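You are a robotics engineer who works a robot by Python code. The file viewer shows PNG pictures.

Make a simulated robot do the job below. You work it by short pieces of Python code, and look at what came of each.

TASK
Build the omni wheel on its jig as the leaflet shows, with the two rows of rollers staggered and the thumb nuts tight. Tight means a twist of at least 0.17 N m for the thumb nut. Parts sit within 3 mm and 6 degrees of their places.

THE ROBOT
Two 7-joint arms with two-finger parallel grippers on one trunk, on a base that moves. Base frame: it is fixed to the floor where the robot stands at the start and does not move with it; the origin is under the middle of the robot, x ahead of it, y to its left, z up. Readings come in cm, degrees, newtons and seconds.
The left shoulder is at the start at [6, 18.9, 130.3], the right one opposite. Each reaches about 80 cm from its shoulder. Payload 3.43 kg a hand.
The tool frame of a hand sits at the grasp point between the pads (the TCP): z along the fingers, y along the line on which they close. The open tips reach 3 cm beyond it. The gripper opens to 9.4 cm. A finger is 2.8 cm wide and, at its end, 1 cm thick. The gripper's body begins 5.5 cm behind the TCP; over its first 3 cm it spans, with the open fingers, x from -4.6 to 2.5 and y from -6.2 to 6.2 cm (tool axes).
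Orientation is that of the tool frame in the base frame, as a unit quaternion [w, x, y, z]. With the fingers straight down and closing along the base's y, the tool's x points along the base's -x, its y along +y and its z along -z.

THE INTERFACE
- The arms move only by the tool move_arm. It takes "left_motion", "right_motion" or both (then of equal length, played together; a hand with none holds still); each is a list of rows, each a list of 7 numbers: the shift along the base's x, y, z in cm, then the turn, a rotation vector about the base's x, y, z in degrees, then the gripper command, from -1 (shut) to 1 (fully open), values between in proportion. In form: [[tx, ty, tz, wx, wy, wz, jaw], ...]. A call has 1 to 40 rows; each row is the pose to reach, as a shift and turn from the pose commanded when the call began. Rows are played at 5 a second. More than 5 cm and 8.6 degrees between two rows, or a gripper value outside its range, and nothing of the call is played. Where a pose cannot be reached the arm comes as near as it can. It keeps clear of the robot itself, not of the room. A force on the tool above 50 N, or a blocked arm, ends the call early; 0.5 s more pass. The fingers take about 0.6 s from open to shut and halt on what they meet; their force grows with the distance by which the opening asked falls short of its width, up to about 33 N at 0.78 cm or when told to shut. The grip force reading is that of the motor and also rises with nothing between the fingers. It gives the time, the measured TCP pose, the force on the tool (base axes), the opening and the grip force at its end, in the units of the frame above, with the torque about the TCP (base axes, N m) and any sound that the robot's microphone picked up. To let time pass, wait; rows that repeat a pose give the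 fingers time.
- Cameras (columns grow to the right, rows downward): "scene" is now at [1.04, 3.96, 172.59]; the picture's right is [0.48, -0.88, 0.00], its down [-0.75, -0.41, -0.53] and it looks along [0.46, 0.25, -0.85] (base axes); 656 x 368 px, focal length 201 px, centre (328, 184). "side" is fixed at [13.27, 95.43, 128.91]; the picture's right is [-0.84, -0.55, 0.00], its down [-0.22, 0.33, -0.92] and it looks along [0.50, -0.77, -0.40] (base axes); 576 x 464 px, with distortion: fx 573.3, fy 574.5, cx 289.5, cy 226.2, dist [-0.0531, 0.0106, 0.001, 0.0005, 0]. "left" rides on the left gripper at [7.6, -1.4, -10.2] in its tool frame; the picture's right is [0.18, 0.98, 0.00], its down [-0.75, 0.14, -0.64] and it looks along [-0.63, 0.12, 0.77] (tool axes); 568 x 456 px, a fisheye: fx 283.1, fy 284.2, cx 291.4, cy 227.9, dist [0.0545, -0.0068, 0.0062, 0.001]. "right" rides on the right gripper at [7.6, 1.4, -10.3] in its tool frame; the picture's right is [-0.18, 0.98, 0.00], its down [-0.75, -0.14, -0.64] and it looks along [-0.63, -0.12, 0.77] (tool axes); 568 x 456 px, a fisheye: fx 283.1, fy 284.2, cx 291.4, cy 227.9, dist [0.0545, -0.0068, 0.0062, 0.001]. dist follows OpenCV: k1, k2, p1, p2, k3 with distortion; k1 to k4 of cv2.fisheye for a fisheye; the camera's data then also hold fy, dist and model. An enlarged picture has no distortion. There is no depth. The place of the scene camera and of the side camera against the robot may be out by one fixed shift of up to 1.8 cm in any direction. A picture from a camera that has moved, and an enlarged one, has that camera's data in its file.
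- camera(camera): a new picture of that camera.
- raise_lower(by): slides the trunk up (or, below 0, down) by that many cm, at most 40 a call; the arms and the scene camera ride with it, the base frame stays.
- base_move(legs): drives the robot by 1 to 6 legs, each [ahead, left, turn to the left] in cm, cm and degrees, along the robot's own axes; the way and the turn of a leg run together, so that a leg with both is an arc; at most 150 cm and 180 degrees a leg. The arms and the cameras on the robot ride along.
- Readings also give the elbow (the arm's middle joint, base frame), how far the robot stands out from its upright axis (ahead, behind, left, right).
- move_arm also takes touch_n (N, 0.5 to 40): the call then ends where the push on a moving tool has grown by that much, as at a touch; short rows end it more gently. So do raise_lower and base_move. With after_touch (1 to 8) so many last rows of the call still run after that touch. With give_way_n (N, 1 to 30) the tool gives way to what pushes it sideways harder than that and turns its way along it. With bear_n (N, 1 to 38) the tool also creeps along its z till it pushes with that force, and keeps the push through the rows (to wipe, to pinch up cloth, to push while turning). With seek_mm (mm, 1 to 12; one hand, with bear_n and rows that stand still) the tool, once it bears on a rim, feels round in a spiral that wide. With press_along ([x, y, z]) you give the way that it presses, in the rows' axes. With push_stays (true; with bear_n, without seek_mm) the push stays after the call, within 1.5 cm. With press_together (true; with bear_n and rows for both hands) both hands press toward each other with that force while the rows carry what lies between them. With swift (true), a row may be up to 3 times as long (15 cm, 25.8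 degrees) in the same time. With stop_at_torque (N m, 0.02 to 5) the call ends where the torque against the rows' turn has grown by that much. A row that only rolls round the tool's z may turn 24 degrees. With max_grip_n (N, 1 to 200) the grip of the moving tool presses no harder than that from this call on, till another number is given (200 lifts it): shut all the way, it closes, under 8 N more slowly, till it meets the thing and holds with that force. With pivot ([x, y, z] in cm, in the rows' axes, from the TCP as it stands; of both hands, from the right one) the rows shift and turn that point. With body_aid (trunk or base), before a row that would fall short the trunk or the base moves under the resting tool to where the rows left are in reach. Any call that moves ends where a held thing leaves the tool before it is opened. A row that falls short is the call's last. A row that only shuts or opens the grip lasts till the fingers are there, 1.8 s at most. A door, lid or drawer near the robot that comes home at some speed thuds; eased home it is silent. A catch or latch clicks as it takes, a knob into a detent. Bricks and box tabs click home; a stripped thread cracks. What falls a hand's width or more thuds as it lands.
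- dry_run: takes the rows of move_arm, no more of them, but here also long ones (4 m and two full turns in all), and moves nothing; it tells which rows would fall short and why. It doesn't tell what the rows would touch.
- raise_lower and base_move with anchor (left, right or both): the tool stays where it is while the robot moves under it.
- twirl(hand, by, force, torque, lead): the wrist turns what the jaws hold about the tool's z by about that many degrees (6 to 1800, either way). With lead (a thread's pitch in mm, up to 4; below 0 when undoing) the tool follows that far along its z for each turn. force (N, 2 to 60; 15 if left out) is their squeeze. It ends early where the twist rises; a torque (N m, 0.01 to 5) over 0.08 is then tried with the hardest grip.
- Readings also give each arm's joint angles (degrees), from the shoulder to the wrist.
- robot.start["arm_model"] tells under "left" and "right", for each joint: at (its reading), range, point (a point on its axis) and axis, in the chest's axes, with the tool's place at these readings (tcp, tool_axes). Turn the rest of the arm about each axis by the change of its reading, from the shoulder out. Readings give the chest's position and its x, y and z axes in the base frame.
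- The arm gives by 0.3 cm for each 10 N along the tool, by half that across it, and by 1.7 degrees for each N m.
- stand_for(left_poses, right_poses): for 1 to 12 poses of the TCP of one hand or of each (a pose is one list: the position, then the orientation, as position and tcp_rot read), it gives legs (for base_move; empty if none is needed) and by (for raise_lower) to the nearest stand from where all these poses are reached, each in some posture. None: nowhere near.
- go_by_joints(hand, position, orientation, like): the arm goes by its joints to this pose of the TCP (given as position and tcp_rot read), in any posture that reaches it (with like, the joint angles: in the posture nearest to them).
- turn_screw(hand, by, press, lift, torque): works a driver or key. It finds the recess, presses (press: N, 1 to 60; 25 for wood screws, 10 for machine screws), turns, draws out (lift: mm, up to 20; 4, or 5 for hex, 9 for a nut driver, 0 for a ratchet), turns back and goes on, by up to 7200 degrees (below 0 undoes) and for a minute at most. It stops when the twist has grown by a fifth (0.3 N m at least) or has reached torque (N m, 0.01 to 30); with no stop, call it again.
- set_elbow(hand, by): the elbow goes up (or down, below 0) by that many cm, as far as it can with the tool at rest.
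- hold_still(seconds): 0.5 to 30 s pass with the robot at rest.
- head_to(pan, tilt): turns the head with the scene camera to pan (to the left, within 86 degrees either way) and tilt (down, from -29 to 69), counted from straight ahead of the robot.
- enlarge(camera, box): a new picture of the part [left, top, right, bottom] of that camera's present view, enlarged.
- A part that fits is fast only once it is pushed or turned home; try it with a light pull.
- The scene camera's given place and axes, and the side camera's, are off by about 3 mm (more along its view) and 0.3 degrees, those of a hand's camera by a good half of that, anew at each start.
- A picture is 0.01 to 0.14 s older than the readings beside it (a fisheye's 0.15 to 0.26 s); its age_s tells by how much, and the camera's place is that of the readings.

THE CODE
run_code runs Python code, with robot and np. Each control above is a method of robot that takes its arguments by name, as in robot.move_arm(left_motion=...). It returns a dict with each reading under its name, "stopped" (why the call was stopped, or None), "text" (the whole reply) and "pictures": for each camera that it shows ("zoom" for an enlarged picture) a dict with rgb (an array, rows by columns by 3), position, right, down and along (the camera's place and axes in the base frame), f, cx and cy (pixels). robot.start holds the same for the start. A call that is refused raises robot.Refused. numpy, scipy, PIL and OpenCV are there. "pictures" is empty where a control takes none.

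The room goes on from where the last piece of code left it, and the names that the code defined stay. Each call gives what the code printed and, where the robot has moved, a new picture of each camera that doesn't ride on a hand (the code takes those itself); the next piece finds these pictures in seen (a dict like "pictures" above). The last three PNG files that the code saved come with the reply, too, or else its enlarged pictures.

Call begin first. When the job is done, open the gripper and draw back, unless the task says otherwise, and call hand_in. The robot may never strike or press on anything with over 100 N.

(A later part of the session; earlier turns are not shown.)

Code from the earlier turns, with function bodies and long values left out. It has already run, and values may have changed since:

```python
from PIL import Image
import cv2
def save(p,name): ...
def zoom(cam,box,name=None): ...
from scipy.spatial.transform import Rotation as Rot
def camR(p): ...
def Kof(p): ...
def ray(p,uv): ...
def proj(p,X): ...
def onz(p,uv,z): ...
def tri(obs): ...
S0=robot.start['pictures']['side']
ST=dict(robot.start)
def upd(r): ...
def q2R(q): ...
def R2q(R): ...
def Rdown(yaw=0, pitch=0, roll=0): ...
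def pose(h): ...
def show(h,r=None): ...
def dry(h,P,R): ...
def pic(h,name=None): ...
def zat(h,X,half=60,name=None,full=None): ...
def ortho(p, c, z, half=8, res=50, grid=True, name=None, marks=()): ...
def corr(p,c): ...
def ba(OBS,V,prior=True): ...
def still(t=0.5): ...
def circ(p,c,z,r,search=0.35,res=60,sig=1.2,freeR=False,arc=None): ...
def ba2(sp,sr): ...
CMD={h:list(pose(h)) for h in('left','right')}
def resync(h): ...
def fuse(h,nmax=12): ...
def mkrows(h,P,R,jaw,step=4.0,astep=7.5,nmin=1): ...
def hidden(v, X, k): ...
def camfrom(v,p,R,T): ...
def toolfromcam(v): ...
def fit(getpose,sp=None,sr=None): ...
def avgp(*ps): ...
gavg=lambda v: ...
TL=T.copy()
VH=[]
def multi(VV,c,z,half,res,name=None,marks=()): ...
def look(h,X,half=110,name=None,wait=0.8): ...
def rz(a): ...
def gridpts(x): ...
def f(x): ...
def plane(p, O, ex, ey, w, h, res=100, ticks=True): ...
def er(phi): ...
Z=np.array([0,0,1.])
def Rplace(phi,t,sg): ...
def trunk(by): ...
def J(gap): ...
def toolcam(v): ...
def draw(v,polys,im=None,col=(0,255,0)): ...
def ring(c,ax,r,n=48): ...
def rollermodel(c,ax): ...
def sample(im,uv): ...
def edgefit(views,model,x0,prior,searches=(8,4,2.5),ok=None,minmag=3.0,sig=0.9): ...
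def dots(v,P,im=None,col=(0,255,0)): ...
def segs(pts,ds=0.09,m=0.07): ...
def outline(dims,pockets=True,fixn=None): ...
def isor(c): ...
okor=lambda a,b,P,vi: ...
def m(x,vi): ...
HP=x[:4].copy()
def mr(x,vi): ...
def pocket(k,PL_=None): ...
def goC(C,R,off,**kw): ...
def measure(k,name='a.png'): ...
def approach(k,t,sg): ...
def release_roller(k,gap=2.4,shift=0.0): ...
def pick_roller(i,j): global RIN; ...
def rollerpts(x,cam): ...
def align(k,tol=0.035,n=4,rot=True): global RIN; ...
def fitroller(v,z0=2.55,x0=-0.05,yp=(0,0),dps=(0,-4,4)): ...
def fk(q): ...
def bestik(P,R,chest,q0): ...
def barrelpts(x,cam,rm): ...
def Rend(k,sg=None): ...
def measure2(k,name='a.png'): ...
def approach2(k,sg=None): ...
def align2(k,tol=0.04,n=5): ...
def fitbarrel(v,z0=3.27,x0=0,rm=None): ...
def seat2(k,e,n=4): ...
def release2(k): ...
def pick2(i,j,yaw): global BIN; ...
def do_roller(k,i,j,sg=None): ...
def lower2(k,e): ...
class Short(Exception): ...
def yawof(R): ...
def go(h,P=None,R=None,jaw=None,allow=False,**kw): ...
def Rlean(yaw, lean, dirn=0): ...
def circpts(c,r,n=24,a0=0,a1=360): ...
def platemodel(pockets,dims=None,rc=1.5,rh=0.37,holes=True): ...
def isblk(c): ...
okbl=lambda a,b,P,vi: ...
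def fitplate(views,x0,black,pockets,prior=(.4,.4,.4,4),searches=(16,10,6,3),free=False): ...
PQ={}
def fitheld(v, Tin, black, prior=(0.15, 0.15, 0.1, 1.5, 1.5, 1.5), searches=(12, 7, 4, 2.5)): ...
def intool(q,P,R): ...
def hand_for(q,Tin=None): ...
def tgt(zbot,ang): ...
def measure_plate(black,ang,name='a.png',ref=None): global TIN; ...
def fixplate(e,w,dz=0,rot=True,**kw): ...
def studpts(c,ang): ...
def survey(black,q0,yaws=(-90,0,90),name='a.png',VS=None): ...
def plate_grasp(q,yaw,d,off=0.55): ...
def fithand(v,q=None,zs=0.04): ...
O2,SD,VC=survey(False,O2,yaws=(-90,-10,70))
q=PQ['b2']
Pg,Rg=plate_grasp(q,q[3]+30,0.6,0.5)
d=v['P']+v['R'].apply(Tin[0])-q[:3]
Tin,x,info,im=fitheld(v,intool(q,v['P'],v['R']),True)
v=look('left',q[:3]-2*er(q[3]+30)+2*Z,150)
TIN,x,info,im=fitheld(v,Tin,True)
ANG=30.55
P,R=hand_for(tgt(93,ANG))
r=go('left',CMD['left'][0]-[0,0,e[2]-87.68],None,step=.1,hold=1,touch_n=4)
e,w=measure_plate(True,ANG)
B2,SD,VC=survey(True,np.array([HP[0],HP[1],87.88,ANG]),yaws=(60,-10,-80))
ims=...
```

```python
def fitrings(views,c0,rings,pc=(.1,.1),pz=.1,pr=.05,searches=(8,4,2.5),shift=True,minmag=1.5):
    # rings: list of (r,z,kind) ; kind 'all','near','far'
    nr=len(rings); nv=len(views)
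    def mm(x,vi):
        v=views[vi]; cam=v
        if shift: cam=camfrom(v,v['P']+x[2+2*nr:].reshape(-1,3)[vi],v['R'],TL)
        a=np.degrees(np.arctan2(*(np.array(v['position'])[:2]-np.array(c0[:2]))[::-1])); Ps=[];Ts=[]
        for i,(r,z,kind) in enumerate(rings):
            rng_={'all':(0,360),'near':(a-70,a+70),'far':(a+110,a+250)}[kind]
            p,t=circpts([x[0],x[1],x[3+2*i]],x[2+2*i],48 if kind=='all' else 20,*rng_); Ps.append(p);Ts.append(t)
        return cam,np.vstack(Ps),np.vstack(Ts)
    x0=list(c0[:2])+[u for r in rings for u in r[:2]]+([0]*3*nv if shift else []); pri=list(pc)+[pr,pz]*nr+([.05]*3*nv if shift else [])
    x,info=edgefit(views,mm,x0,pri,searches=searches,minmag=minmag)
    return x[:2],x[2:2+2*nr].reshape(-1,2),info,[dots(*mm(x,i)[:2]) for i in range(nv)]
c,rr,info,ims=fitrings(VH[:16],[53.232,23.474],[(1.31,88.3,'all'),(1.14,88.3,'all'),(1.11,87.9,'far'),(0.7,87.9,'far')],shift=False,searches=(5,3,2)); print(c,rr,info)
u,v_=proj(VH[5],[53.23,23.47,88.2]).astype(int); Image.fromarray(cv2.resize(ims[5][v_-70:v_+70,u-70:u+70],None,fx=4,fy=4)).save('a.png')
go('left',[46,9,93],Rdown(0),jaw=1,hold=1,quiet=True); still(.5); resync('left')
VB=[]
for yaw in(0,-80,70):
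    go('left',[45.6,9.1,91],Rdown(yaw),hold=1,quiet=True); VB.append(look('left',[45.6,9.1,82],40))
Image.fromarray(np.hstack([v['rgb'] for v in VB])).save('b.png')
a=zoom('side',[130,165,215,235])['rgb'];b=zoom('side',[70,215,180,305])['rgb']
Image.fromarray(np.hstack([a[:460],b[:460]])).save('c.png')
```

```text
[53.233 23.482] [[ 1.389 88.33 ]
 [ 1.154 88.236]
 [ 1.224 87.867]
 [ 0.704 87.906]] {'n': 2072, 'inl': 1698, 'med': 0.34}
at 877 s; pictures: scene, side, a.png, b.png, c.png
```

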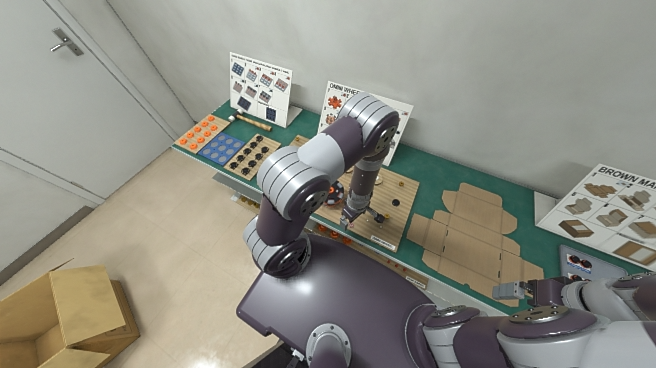

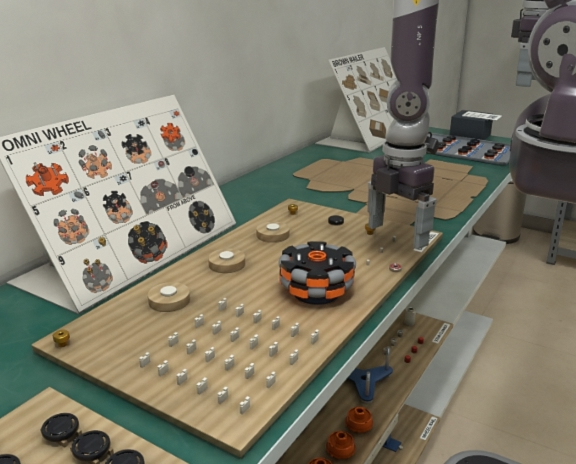

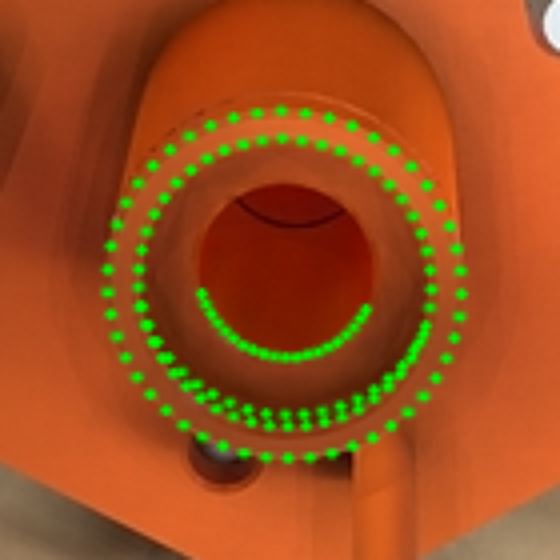

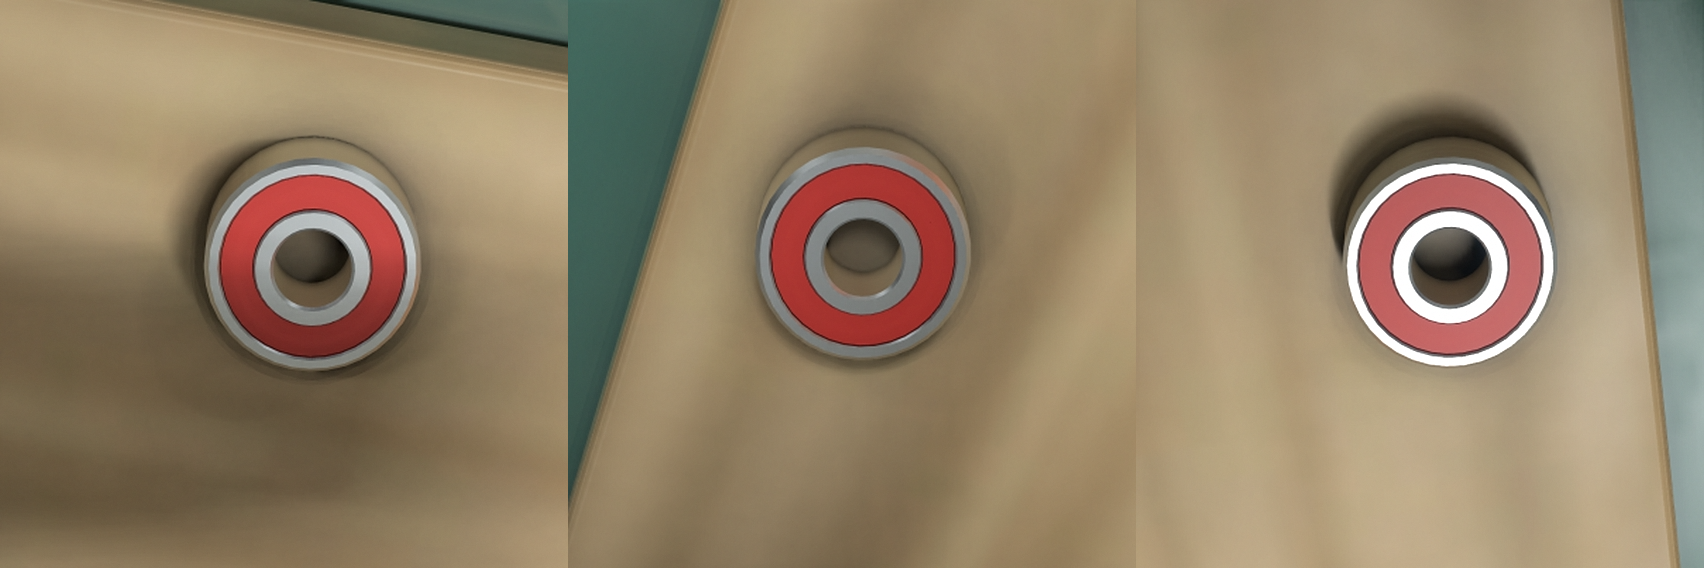

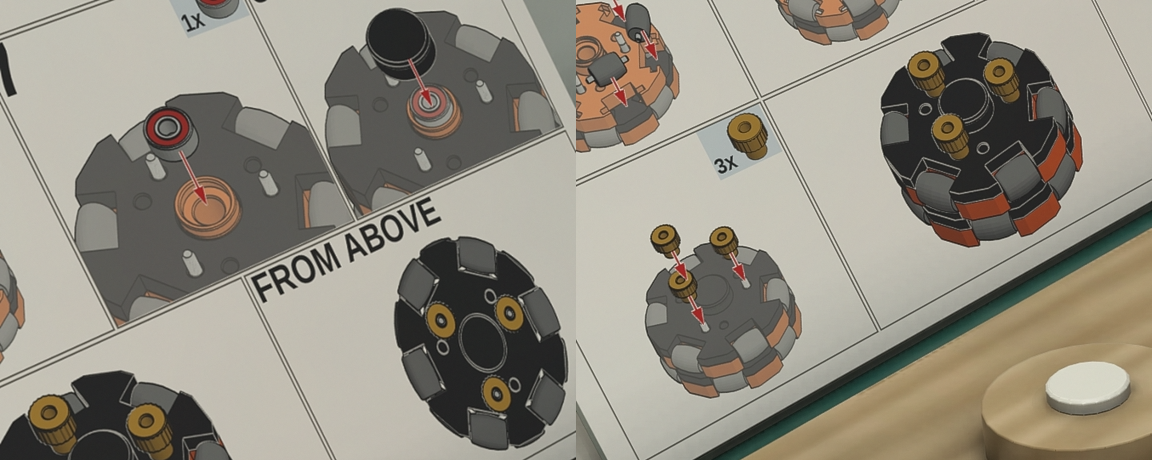

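```python
X,d=tri([(VB[0],(313,267)),(VB[1],(863-568,256)),(VB[2],(1450-1136,266))]); print(X,d)
c,rr,info,ims=fitrings(VB,X,[(.94,X[2],'all'),(.6,X[2],'all'),(1.1,X[2]-.66,'near')],searches=(12,6,3)); print(c,rr,info)
Image.fromarray(np.hstack(ims)).save('a.png')
BE=np.array([c[0],c[1],rr[0,1]]); BR=rr.copy()
```

```text
[45.5    9.09  82.118] [0.027546994465582456, 0.023466323129718615, 0.004715894246758593]
[45.506  9.082] [[ 0.959 82.131]
 [ 0.589 82.143]
 [ 1.091 81.462]] {'n': 348, 'inl': 303, 'med': 0.31}
at 877 s; pictures: a.png
```

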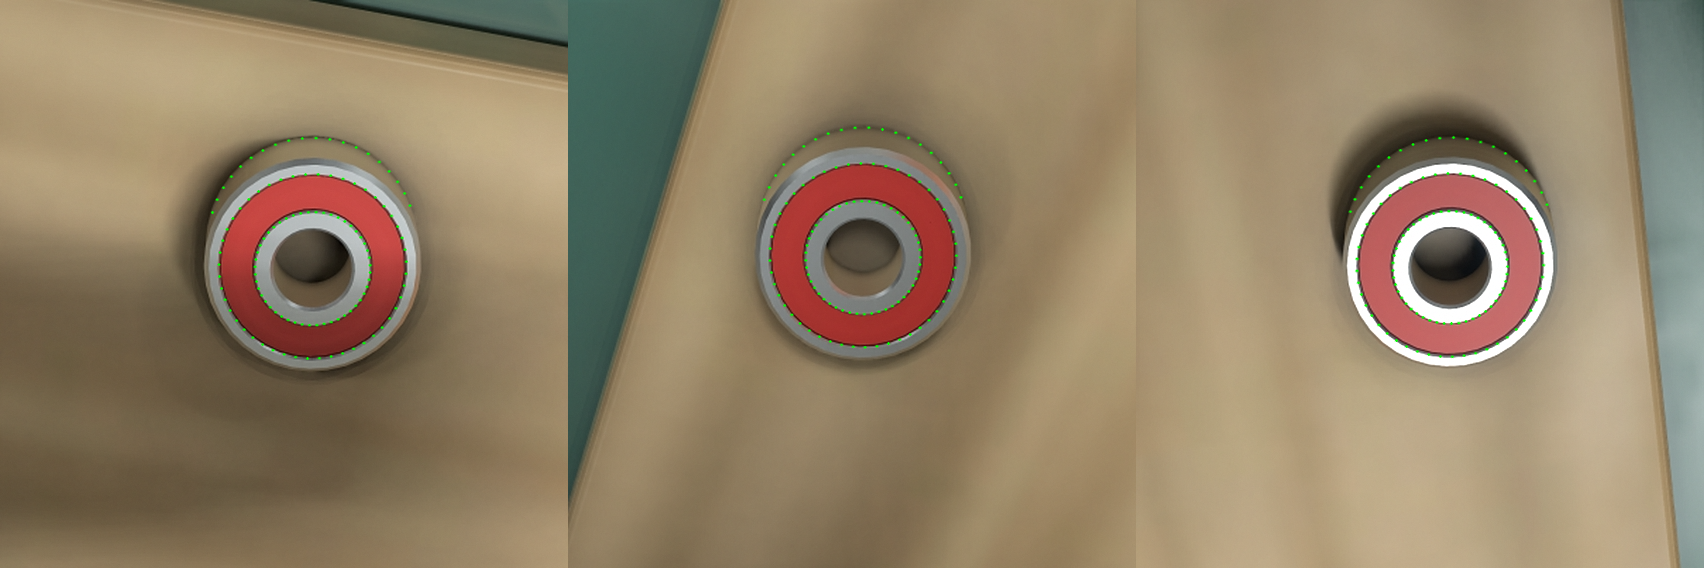

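```python
def hover_pick(c,R,gap,ztcp,hs=(4,2,1.0)):
    p=CMD['left'][0]
    go('left',[c[0],c[1],max(ztcp+6,min(p[2],ztcp+12))],R,jaw=J(gap),hold=1,quiet=True); still(.5); resync('left')
    for h_ in hs:
        go('left',[c[0],c[1],ztcp+h_],R,hold=1,quiet=True); still(.5); fuse('left')
def fitround(v,rings,x0,prior=(.2,.1,.08,3,3),searches=(16,8,4,2.5),minmag=1.5):
    # rings in the part's frame: (r,dz below its top,a0,a1); part axis = tool z ; x = centre of top (tool frame), tilts
    tc=toolcam(v); Ps=[];Ts=[]
    for r,dz,a0,a1 in rings:
        p,t=circpts([0,0,dz],r,max(8,int((a1-a0)/7)),a0,a1);Ps.append(p);Ts.append(t)
    P0=np.vstack(Ps);T0=np.vstack(Ts)
    def mm(x,vi):
        R=Rot.from_rotvec([x[3],x[4],0],degrees=True); return tc,R.apply(P0)+x[:3],R.apply(T0)
    x,info=edgefit([v],mm,x0,prior,searches=searches,minmag=minmag)
    return x,info,dots(*mm(x,0)[:2])
YB=15.6
hover_pick(BE,Rdown(YB),3.4,84.76)
r=go('left',[BE[0],BE[1],84.76],None,step=.2,hold=1,touch_n=3); still(.5); fuse('left')
u=look('left',BE,40,wait=0)
RB=[(.959,0,0,360),(.589,0,0,360),(1.09,.65,-50,50)]
x,info,im0=fitround(u,RB,[0,0,2.62,0,0],prior=(.2,.2,.06,.3,.3)); print(x,info)
go('left',None,None,jaw=-1,hold=3,max_grip_n=15); still(.5)
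go('left',CMD['left'][0]+[0,0,1.5],None,step=.5,quiet=True)
go('left',CMD['left'][0]+[0,0,10],None,hold=1)
u=look('left',CMD['left'][0]-2.7*Z,40)
x,info,im=fitround(u,RB,[x[0],0.02,x[2],0,0]); print(x,info); XB=x.copy()
Image.fromarray(np.hstack([im0,im])).save('a.png'); zat('side',CMD['left'][0]-2.7*Z,22,'b.png');
```

```text
left p [45.35  9.19 84.71] ypr [15.63 -0.24  0.08] F [-0.1, -0.2, -0.2] M [-0.04, 0.05, 0.01] gap 3.42 g 0.1 stop: None t 885.3
[-0.124 -0.093  2.614  0.002 -0.002] {'n': 6, 'inl': 3, 'med': 0.75}
left p [45.38  9.17 84.66] ypr [15.63 -0.11 -0.02] F [0.3, -0.3, 0.6] M [0.0, 0.0, 0.01] gap 0.0 g 19.4 stop: None t 888.4
left p [45.45  9.41 96.28] ypr [15.63 -0.11 -0.02] F [0.2, 0.3, -0.4] M [0.01, -0.04, 0.0] gap 0.0 g 19.4 stop: None t 891.3
[-0.068 -0.082  2.627 -0.939  0.155] {'n': 6, 'inl': 4, 'med': 0.59}
at 892 s; pictures: scene, side, a.png, b.png
```

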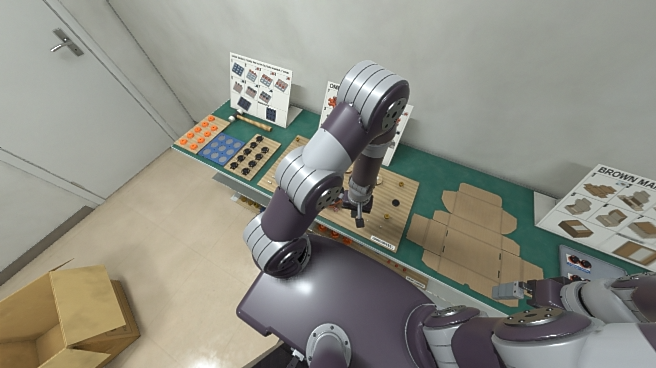

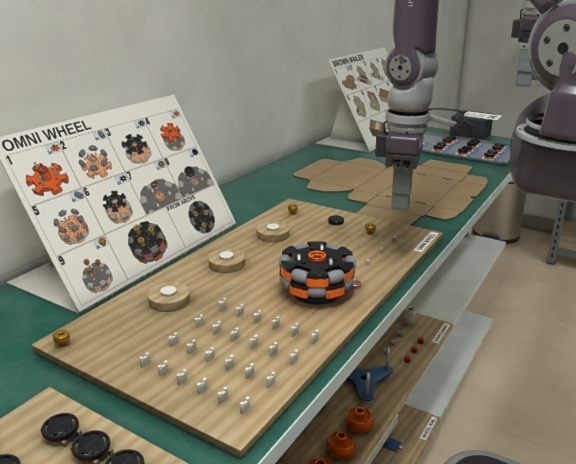

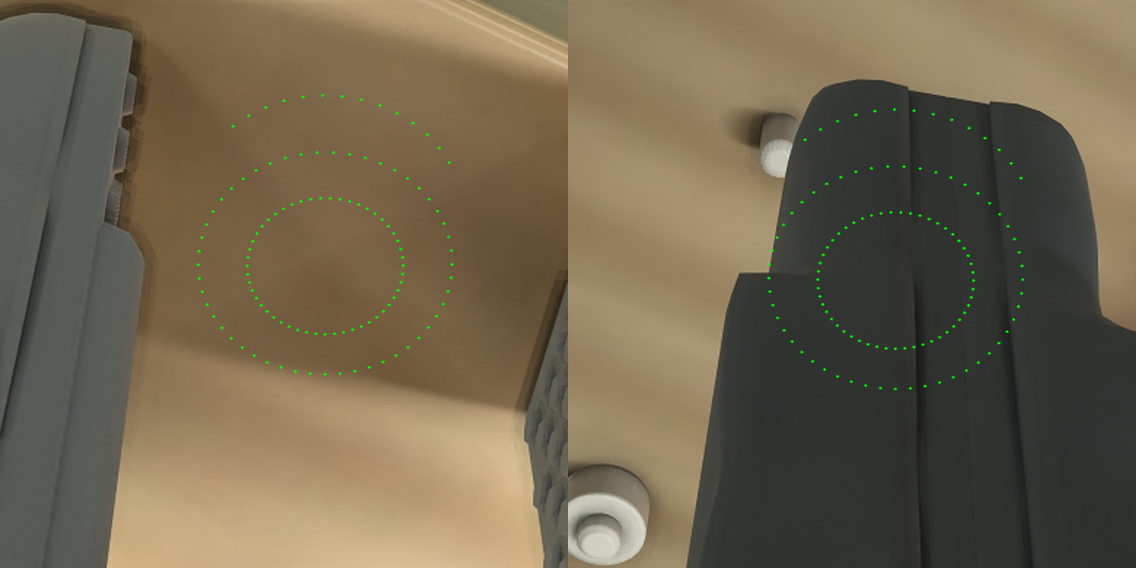

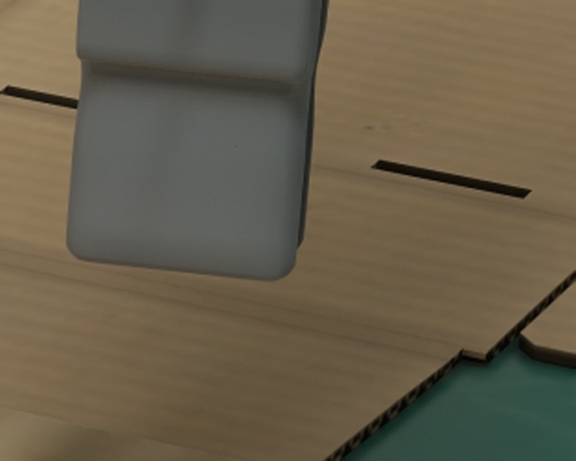

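```python
print(ST['text'])
a=zoom('side',[330,240,410,305]); save(a,'b.png')
go('left',[48,13,96],Rdown(15),jaw=1,hold=2)
v=look('left',[47,15,82],130,'a.png'); pic('left','c.png')
print(onz(S0,(357,284),82.6)-onz(S0,(395,266),82.6))
```

```text
time: 892.1
left_position: [45.47, 9.38, 96.26]
left_tcp_rot: [0.001, -0.136, 0.991, 0.001]
left_contact_force: [-0.2, 0.8, 0.2]
left_mean force: [-0.03, -0.09, -0.03]
left_moment: [0.01, -0.01, -0.03]
left_finger_gap: 0.0
left_grasp_force: 19.0
left_joint angles: [-20.9, 39.7, 2.1, 138.0, 13.5, 0.0, 23.0]
left_elbow: [42.01, 10.55, 143.85]
right_position: [36.15, -35.13, 112.01]
right_tcp_rot: [0.001, 0.0, 1.0, 0.002]
right_contact_force: [0.4, -0.3, -0.2]
right_mean force: [0.21, 0.12, -0.35]
right_moment: [-0.01, -0.03, 0.01]
right_finger_gap: 9.39
right_grasp_force: 0.0
right_joint angles: [45.9, 2.4, 1.5, 143.7, 0.5, 32.4, -46.3]
right_elbow: [23.82, -22.65, 153.16]
trunk travel left (down, up): [-79.2, 19.8]
robot x, y, heading: [14.51, 0.08, 0.0]
stands out: [37.2, 24.6, 27.3, 41.3]
chest position: [14.37, -0.02, 122.08]
chest axes: [[1.0, 0.0001, -0.0008], [-0.0001, 1.0, 0.0007], [0.0008, -0.0007, 1.0]]
head pan, tilt: [28.7, 58.1]
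left p [47.91 13.13 95.91] ypr [15.17 -0.08 -0.24] F [0.8, -0.2, -0.3] M [0.03, 0.02, 0.01] gap 9.38 g 0.1 stop: None t 893.1
[2.68  9.379 0.   ]
at 894 s; pictures: scene, side, b.png, a.png, c.png
```

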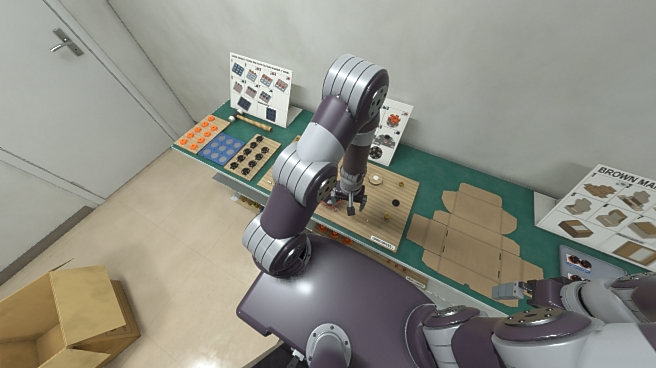

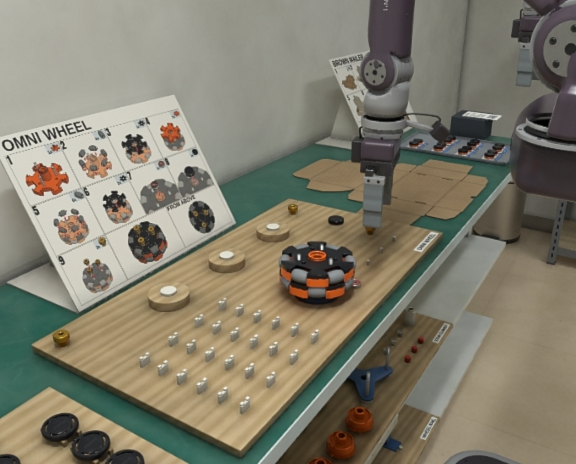

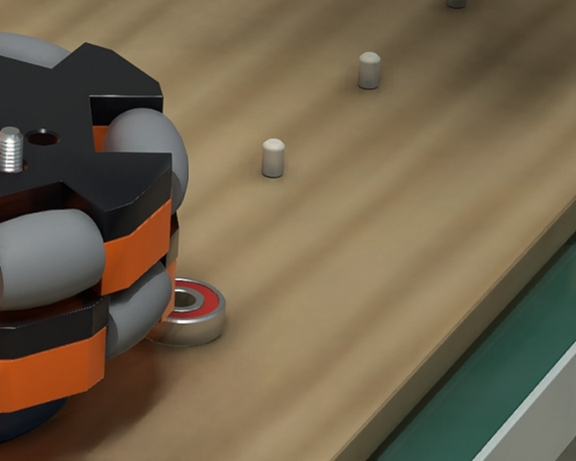

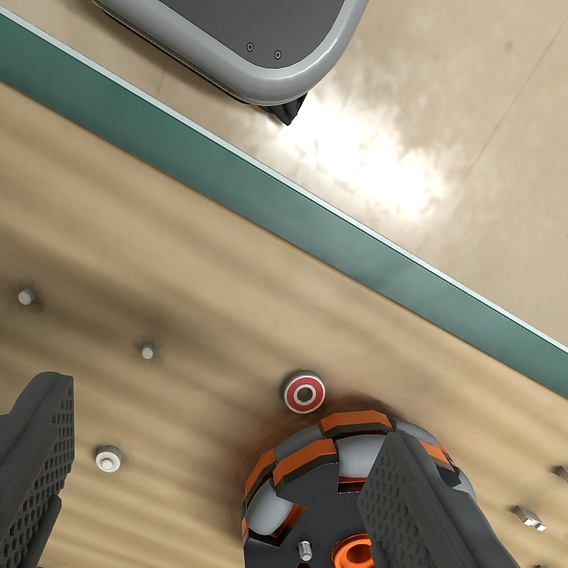

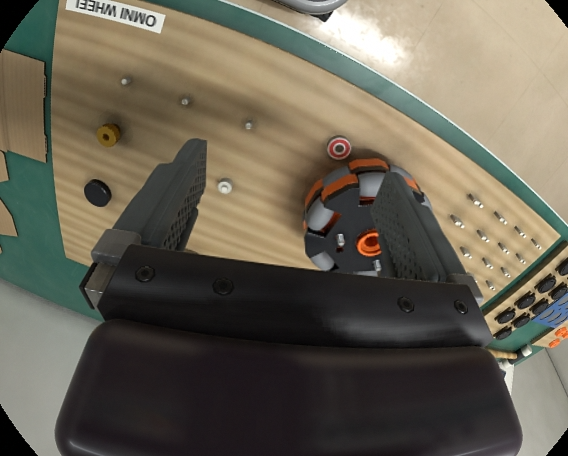

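```python
LOG=[]
_go2=go
def go(h,*a,**kw):
    r=_go2(h,*a,**kw); LOG.append((ST['time'],ST[h+'_position'],ST[h+'_joint angles'],ST[h+'_contact_force'],r['stopped']))
    return r
print(ST['left_joint angles'])
go('left',[50,16,103],Rdown(15),quiet=True)
trunk(-9); print(ST['left_joint angles'])
X=onz(v,(304,394),82.14); print(X,np.linalg.norm(X[:2]-HP[:2]),np.degrees(np.arctan2(*(X[:2]-HP[:2])[::-1])))
VB=[]
for yaw in(45,-20,100):
    go('left',[X[0],X[1],93.5],Rdown(yaw),jaw=J(5),hold=1,quiet=True); VB.append(look('left',X,45)); print(ST['left_joint angles'])
c,rr,info,ims=fitrings(VB,X,[(.959,82.14,'all'),(.589,82.14,'all')],pr=.01,pz=.05,pc=(.3,.3),searches=(20,12,6,3)); print(c,rr,info)
Image.fromarray(np.hstack(ims)).save('a.png')
BE=np.array([c[0],c[1],rr[0,1]]); print(np.linalg.norm(BE[:2]-HP[:2]),np.degrees(np.arctan2(*(BE[:2]-HP[:2])[::-1])))
```

```text
[-11.7, 42.4, -0.5, 136.7, 6.2, 1.2, 20.6]
chest [14.31, -0.13, 113.12] None
[-5.5, 32.0, -6.6, 137.6, 0.0, 16.8, 20.6]
[49.01  18.227 82.14 ] 6.7498987122796725 -128.98366514101122
[-1.1, 31.1, -4.7, 138.6, 0.6, 15.2, 45.4]
[-0.9, 30.1, -2.5, 137.5, 0.2, 14.9, -19.4]
[-1.1, 28.1, 1.0, 135.6, -0.3, 15.2, 101.3]
[48.936 18.203] [[ 1.    82.252]
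 [ 0.589 82.077]] {'n': 269, 'inl': 193, 'med': 0.32}
6.814594644461157 -129.33638166797903
at 907 s; pictures: scene, side, a.png
```

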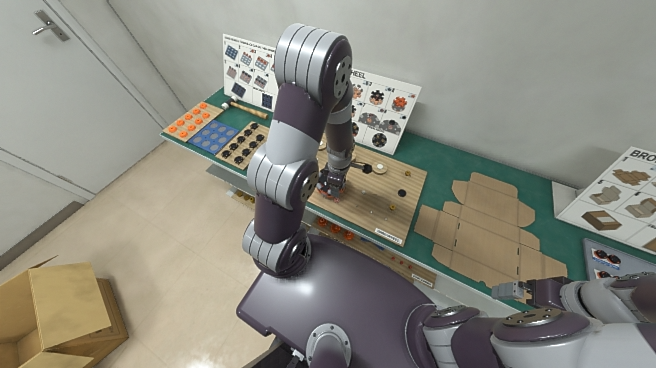

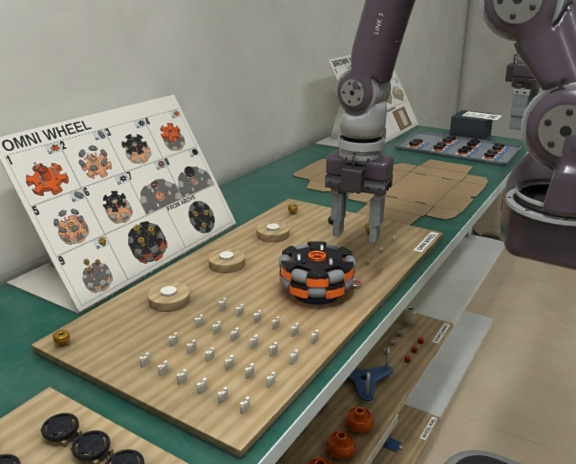

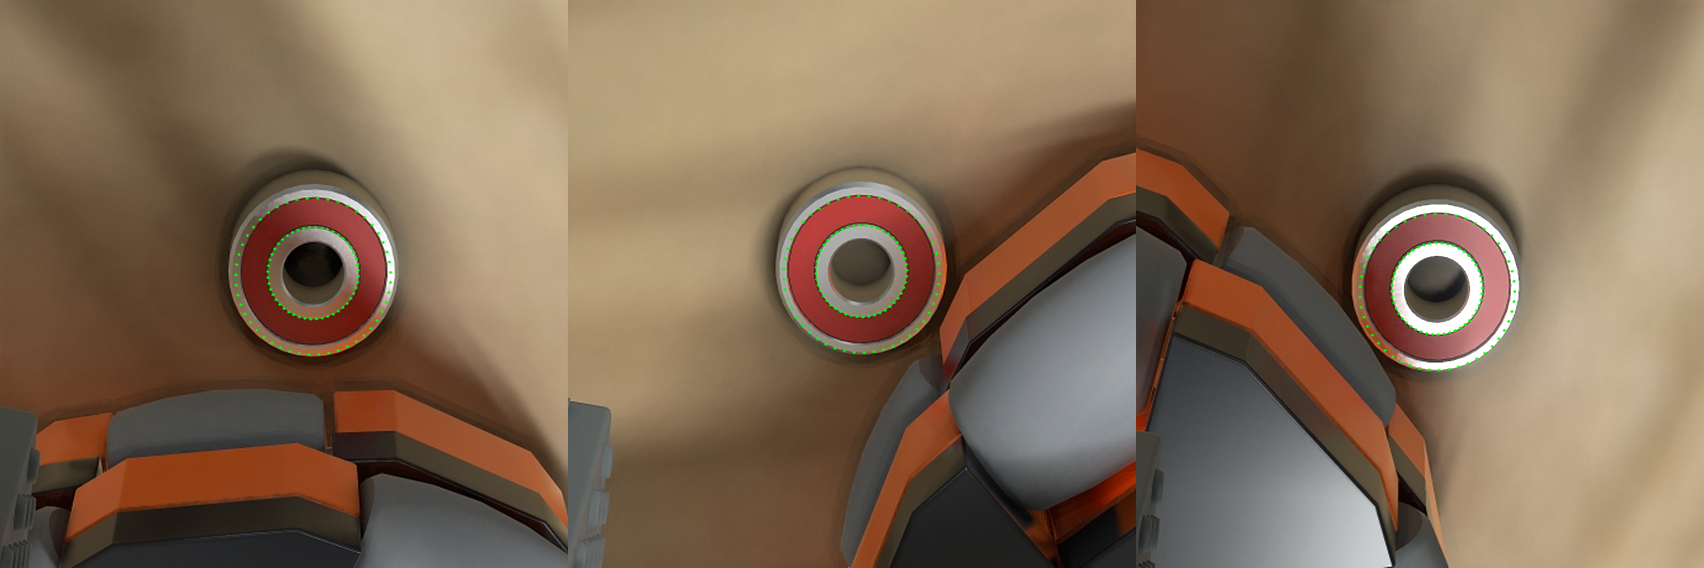

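```python
BE[2]=82.14; u_=er(-129.3); R=Rdown(50.7)
def slow(P,R=None,step=.4,touch=3,**kw):
    p=CMD['left'][0]; P=np.array(P,float); n=int(np.ceil(np.linalg.norm(P-p)/step/35))
    for i in range(1,max(n,1)+1):
        r=go('left',p+(P-p)*i/max(n,1),R,step=step,hold=1,touch_n=touch,quiet=True,**kw)
        if r['stopped']: break
    return r
P=BE+1.7*u_
go('left',[P[0],P[1],94],R,jaw=J(3.3),hold=2,quiet=True); still(.5); resync('left')
for z_ in(91,88,86,84.62):
    r=slow([P[0],P[1],z_],R); still(.5); fuse('left'); print(ST['left_joint angles'],ST['left_position']); assert not r['stopped']
P=BE+0.95*u_
r=slow([P[0],P[1],84.62],R,step=.15)
u=look('left',BE,45)
x,info,im=fitround(u,RB,[-.95,0,2.5,0,0],prior=(.2,.2,.06,.3,.3)); print(x,info); show('left')
Image.fromarray(im).save('a.png'); zat('side',BE+Z,30,'b.png');
```

```text
[-3.9, 30.0, 5.7, 135.9, -0.1, 8.3, 55.0] [47.78, 16.96, 90.99]
[-4.0, 35.0, 8.3, 133.6, -0.3, 3.0, 54.8] [47.7, 16.93, 87.95]
[-3.7, 38.1, 10.4, 131.5, -0.7, 0.0, 55.0] [47.78, 17.0, 86.06]
[-3.7, 40.4, 11.5, 130.1, 0.3, -2.0, 53.9] [47.84, 17.03, 84.63]
[-0.994 -0.045  2.458  0.048 -0.042] {'n': 116, 'inl': 63, 'med': 0.88}
left p [48.3  17.56 84.62] ypr [50.57  0.    0.  ] F [0.9, 0.0, -0.8] M [0.01, -0.03, 0.03] gap 3.24 g 0.1 stop: None t 920.4
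at 920 s; pictures: scene, side, a.png, b.png
```

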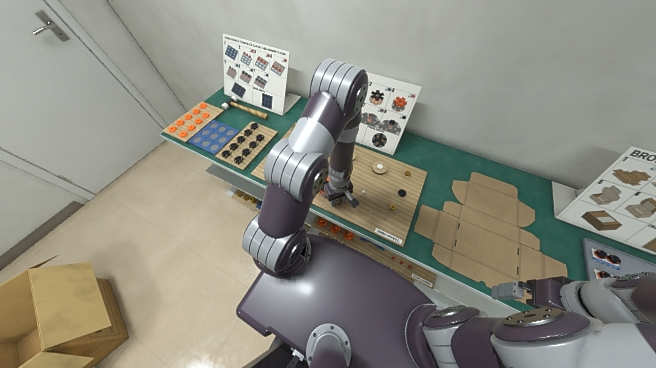

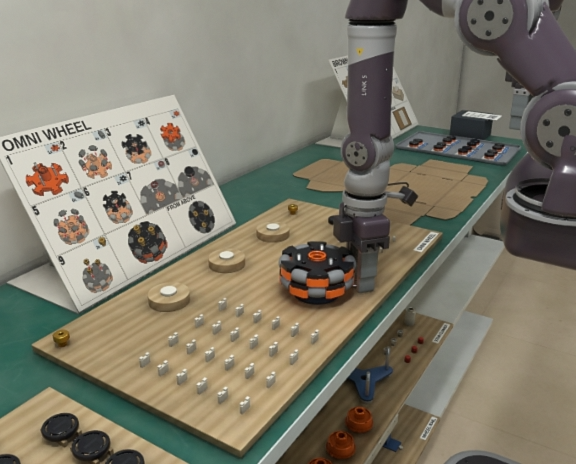

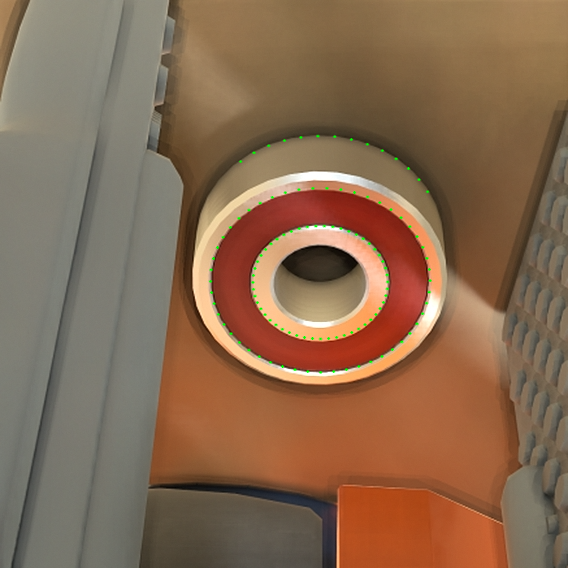

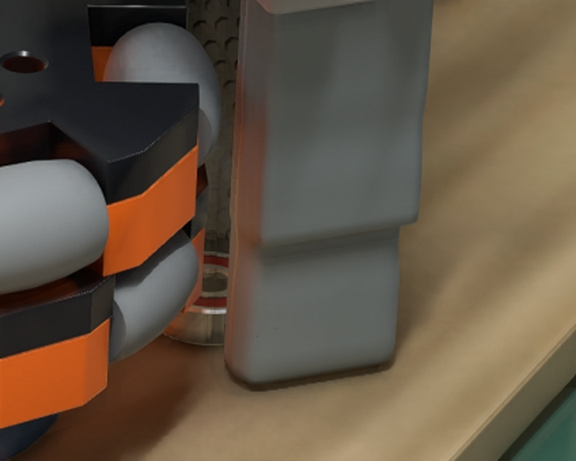

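```python
r=slow(CMD['left'][0]-0.1*u_,None,step=.1)
go('left',None,None,jaw=-1,hold=3,max_grip_n=8); still(.5); show('left')
assert 2.0<ST['left_finger_gap']<2.3
z0=CMD['left'][0][2]
slow(CMD['left'][0]+[0,0,.2],step=.1); slow(CMD['left'][0]+1.3*u_,step=.3)
slow(CMD['left'][0]+[0,0,9],step=.6); show('left')
u=look('left',CMD['left'][0]-2.6*Z-.9*u_,45)
x,info,im=fitround(u,RB,[-.9,0,2.48,0,0]); print(x,info)
go('left',[62.4,14.2,93.6],None,step=2,hold=1); print(ST['left_joint angles'])
r=slow([62.4,14.2,z0+.6],step=.6); r=slow([62.4,14.2,z0-.15],step=.1); show('left')
Image.fromarray(im).save('a.png')
```

```text
left p [48.52 17.8  84.62] ypr [50.57  0.01  0.26] F [0.0, 0.5, 0.5] M [0.02, -0.01, 0.04] gap 2.13 g 8.9 stop: None t 923.0
left p [48.53 17.8  84.62] ypr [50.57  0.01  0.26] F [-0.1, -0.3, 0.1] M [0.01, 0.01, -0.01] gap 2.13 g 8.9 stop: None t 923.5
left p [47.43 16.58 93.79] ypr [50.57 -0.1   0.21] F [-0.5, 0.4, 0.4] M [0.0, -0.05, -0.01] gap 2.13 g 8.8 stop: None t 929.9
[-0.864  0.045  2.417  0.172 -1.017] {'n': 107, 'inl': 71, 'med': 0.47}
left p [62.32 14.34 93.42] ypr [50.46 -0.16 -0.2 ] F [-0.2, 0.0, 0.6] M [-0.04, 0.02, 0.0] gap 2.13 g 9.2 stop: None t 933.0
[-6.1, 43.1, -1.8, 104.2, 0.1, 34.4, 56.5]
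left p [62.33 14.21 84.51] ypr [50.46 -0.05 -0.15] F [-0.1, 0.7, 0.1] M [-0.01, -0.01, -0.03] gap 2.13 g 8.9 stop: stopped in row 9 (left hand): the force on the tool changed by as much as was asked; the commanded pose now lies on the row's line, as far along as the tool got t 939.3
left p [62.33 14.21 84.51] ypr [50.46 -0.05 -0.15] F [-0.1, 0.7, 0.1] M [-0.01, -0.01, -0.03] gap 2.13 g 8.9 stop: stopped in row 9 (left hand): the force on the tool changed by as much as was asked; the commanded pose now lies on the row's line, as far along as the tool got t 939.3
at 939 s; pictures: scene, side, a.png
```

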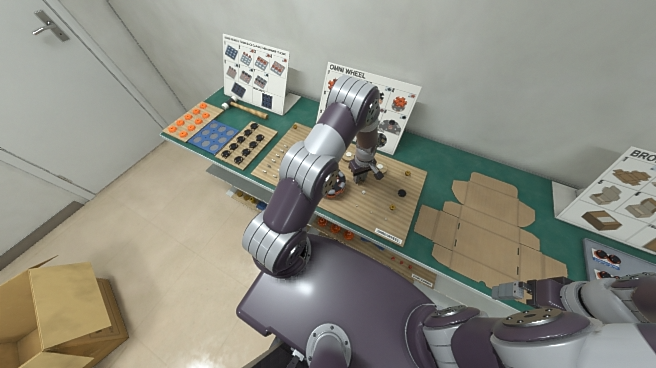

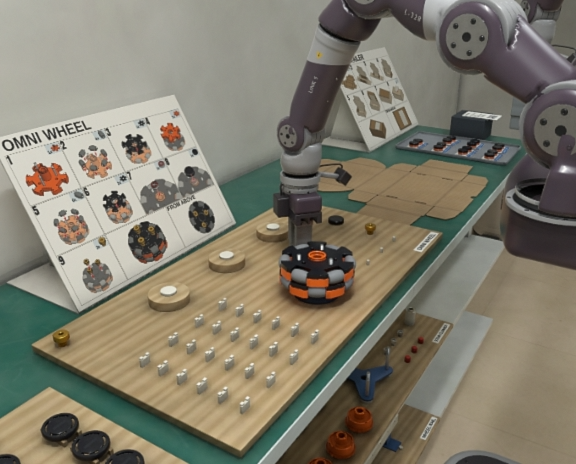

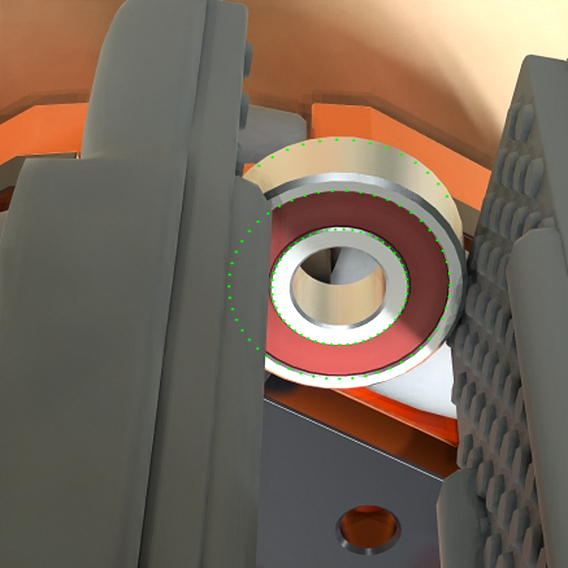

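```python
BE=CMD['left'][0]+CMD['left'][1].apply(x[:3]); BE[2]=82.12
go('left',None,None,jaw=J(3.4),hold=3); still(.5)
slow(CMD['left'][0]+[0,0,2],step=.4)
go('left',[BE[0],BE[1],86.5],Rdown(YB),astep=5,hold=2); still(.5); fuse('left')
u=look('left',BE,45); x0=u['R'].inv().apply(BE-u['P'])
x,info,im0=fitround(u,RB,[*x0,0,0],prior=(.2,.2,.04,.3,.3)); print(x,info); assert info['inl']>55
BE[:2]=(CMD['left'][0]+CMD['left'][1].apply(x[:3]))[:2]
r=slow([BE[0],BE[1],84.73],step=.25); assert not r['stopped']
u=look('left',BE,45)
x,info,im0=fitround(u,RB,[0,0,2.62,0,0],prior=(.2,.2,.06,.3,.3)); print(x,info); assert info['inl']>55
go('left',None,None,jaw=-1,hold=3,max_grip_n=15); still(.5)
slow(CMD['left'][0]+[0,0,1.5],step=.3)
go('left',CMD['left'][0]+[0,0,9],None,step=2,hold=1)
u=look('left',CMD['left'][0]-2.7*Z,45)
RB=[(.959,0,-60,60),(.959,0,125,215),(.589,0,0,360),(1.09,.65,-40,50),(.41,.03,120,240)]
x,info,im=fitround(u,RB,[x[0],0.02,x[2],0,0]); print(x,info); XB=x.copy()
Image.fromarray(np.hstack([im0,im])).save('a.png'); zat('side',CMD['left'][0]-2.7*Z,22,'b.png');
```

```text
left p [62.34 14.03 84.38] ypr [50.46 -0.1  -0.05] F [0.0, 0.2, -0.1] M [-0.02, -0.03, 0.0] gap 3.4 g 0.1 stop: None t 940.4
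left p [62.75 14.82 86.59] ypr [15.4   0.2   0.26] F [-0.5, 0.2, 0.5] M [-0.03, 0.02, 0.01] gap 3.4 g 0.0 stop: None t 944.4
[ 0.027 -0.028  4.379 -0.032 -0.044] {'n': 116, 'inl': 80, 'med': 0.49}
[ 0.045 -0.038  2.466  0.052 -0.14 ] {'n': 116, 'inl': 66, 'med': 0.9}
left p [62.72 14.91 84.63] ypr [15.63  0.13 -0.1 ] F [0.4, -1.3, 1.4] M [-0.03, -0.04, -0.01] gap 2.11 g 12.8 stop: None t 950.3
left p [62.71 14.75 95.26] ypr [15.63  0.13 -0.1 ] F [0.6, -0.2, -0.1] M [-0.01, 0.01, 0.0] gap 2.11 g 13.4 stop: None t 953.6
[ 0.045  0.025  2.427 -0.039  0.343] {'n': 109, 'inl': 75, 'med': 0.55}
at 954 s; pictures: scene, side, a.png, b.png
```

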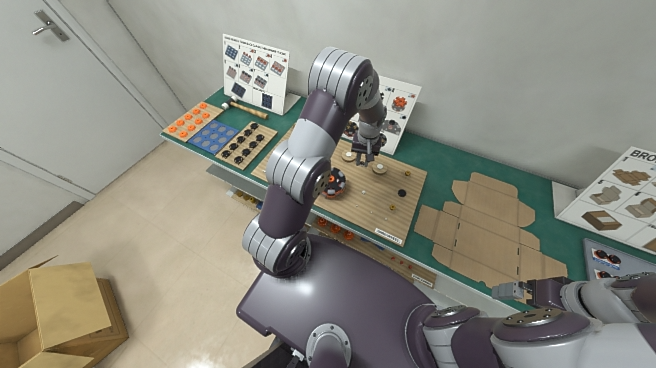

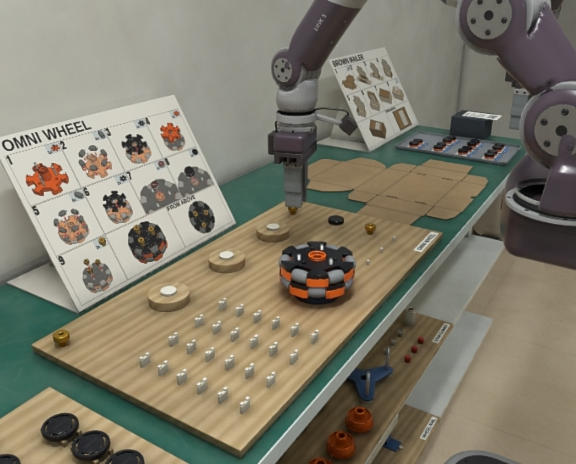

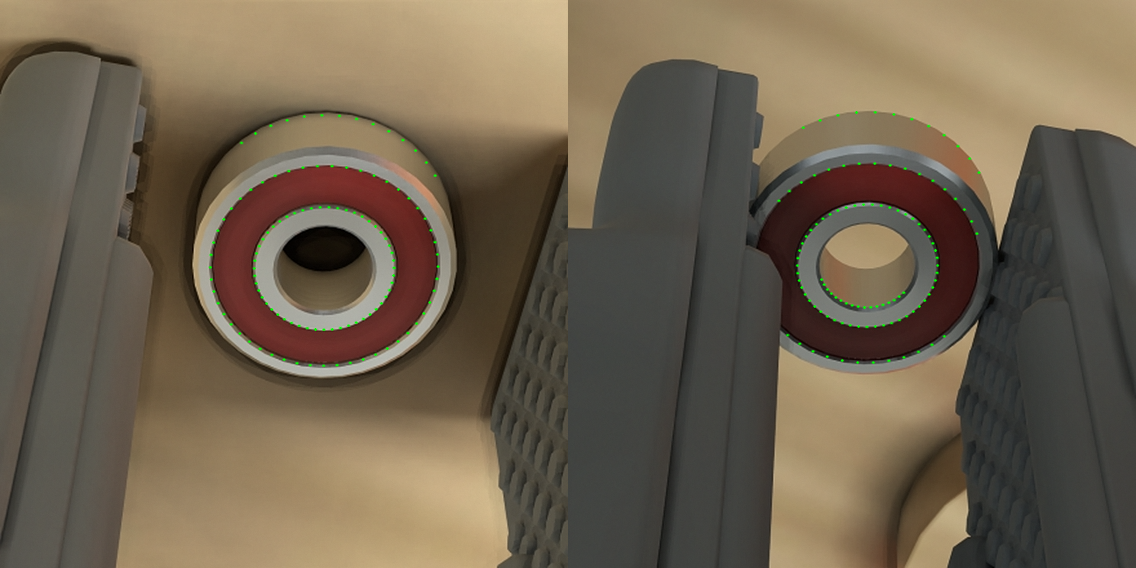

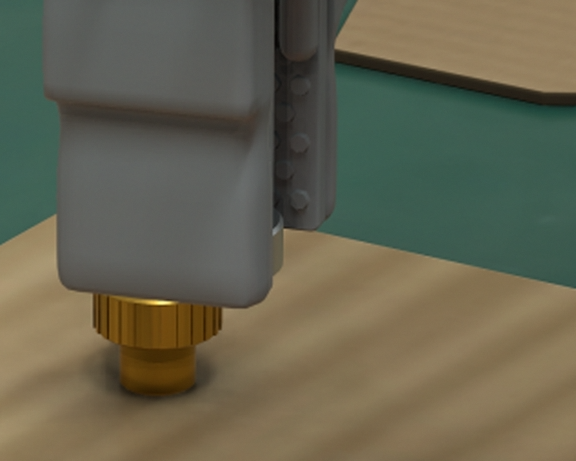

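```python
slow([BE[0],BE[1],85.3],step=.6); r=slow([BE[0],BE[1],84.45],step=.1)
go('left',None,None,jaw=J(3.0),hold=3,quiet=True); still(.5)
slow(CMD['left'][0]+[0,0,.6],step=.2)
for it in range(4):
    u=look('left',BE,45)
    x,info,im0=fitround(u,RB,[0,0,u['P'][2]-82.13,0,0],prior=(.2,.2,.08,.3,.3)); print(x,info,u['P'])
    if abs(x[2]-2.64)<0.05 and abs(x[0])<.2: break
    slow(CMD['left'][0]+CMD['left'][1].apply([x[0],x[1]-.02,x[2]-2.64]),step=.15)
go('left',None,None,jaw=-1,hold=3,max_grip_n=15); still(.5)
slow(CMD['left'][0]+[0,0,1.5],step=.3)
go('left',CMD['left'][0]+[0,0,9],None,step=2,hold=1)
u=look('left',CMD['left'][0]-2.7*Z,45)
x,info,im=fitround(u,RB,[x[0],0.02,x[2],0,0]); print(x,info); XB=x.copy()
Image.fromarray(np.hstack([im0,im])).save('a.png')
```

```text
left p [62.76 14.9  84.76] ypr [15.63  0.13 -0.1 ] F [0.0, 0.0, 0.8] M [-0.01, 0.0, 0.02] gap 2.11 g 13.5 stop: stopped in row 9 (left hand): the force on the tool changed by as much as was asked; the commanded pose now lies on the row's line, as far along as the tool got t 961.4
[ 0.125  0.066  3.042 -0.023  0.033] {'n': 108, 'inl': 74, 'med': 0.45} [62.821 14.993 85.283]
[ 0.01   0.03   2.71  -0.042  0.039] {'n': 106, 'inl': 74, 'med': 0.46} [62.713 14.954 84.938]
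[-0.045  0.01   2.582 -0.036  0.068] {'n': 105, 'inl': 77, 'med': 0.52} [62.624 15.009 84.8  ]
[ 0.023  0.077  2.598 -0.039  0.031] {'n': 107, 'inl': 73, 'med': 0.44} [62.713 14.992 84.833]
left p [62.7  15.04 84.85] ypr [15.74  0.08  0.24] F [0.3, 0.2, 2.0] M [-0.01, 0.01, -0.02] gap 2.11 g 13.0 stop: None t 971.1
left p [62.65 15.   95.46] ypr [15.74  0.08  0.24] F [-0.2, 0.0, 0.7] M [-0.04, 0.04, 0.0] gap 2.11 g 12.8 stop: None t 974.8
[0.089 0.017 2.579 0.851 0.394] {'n': 109, 'inl': 77, 'med': 0.52}
at 976 s; pictures: scene, side, a.png
```

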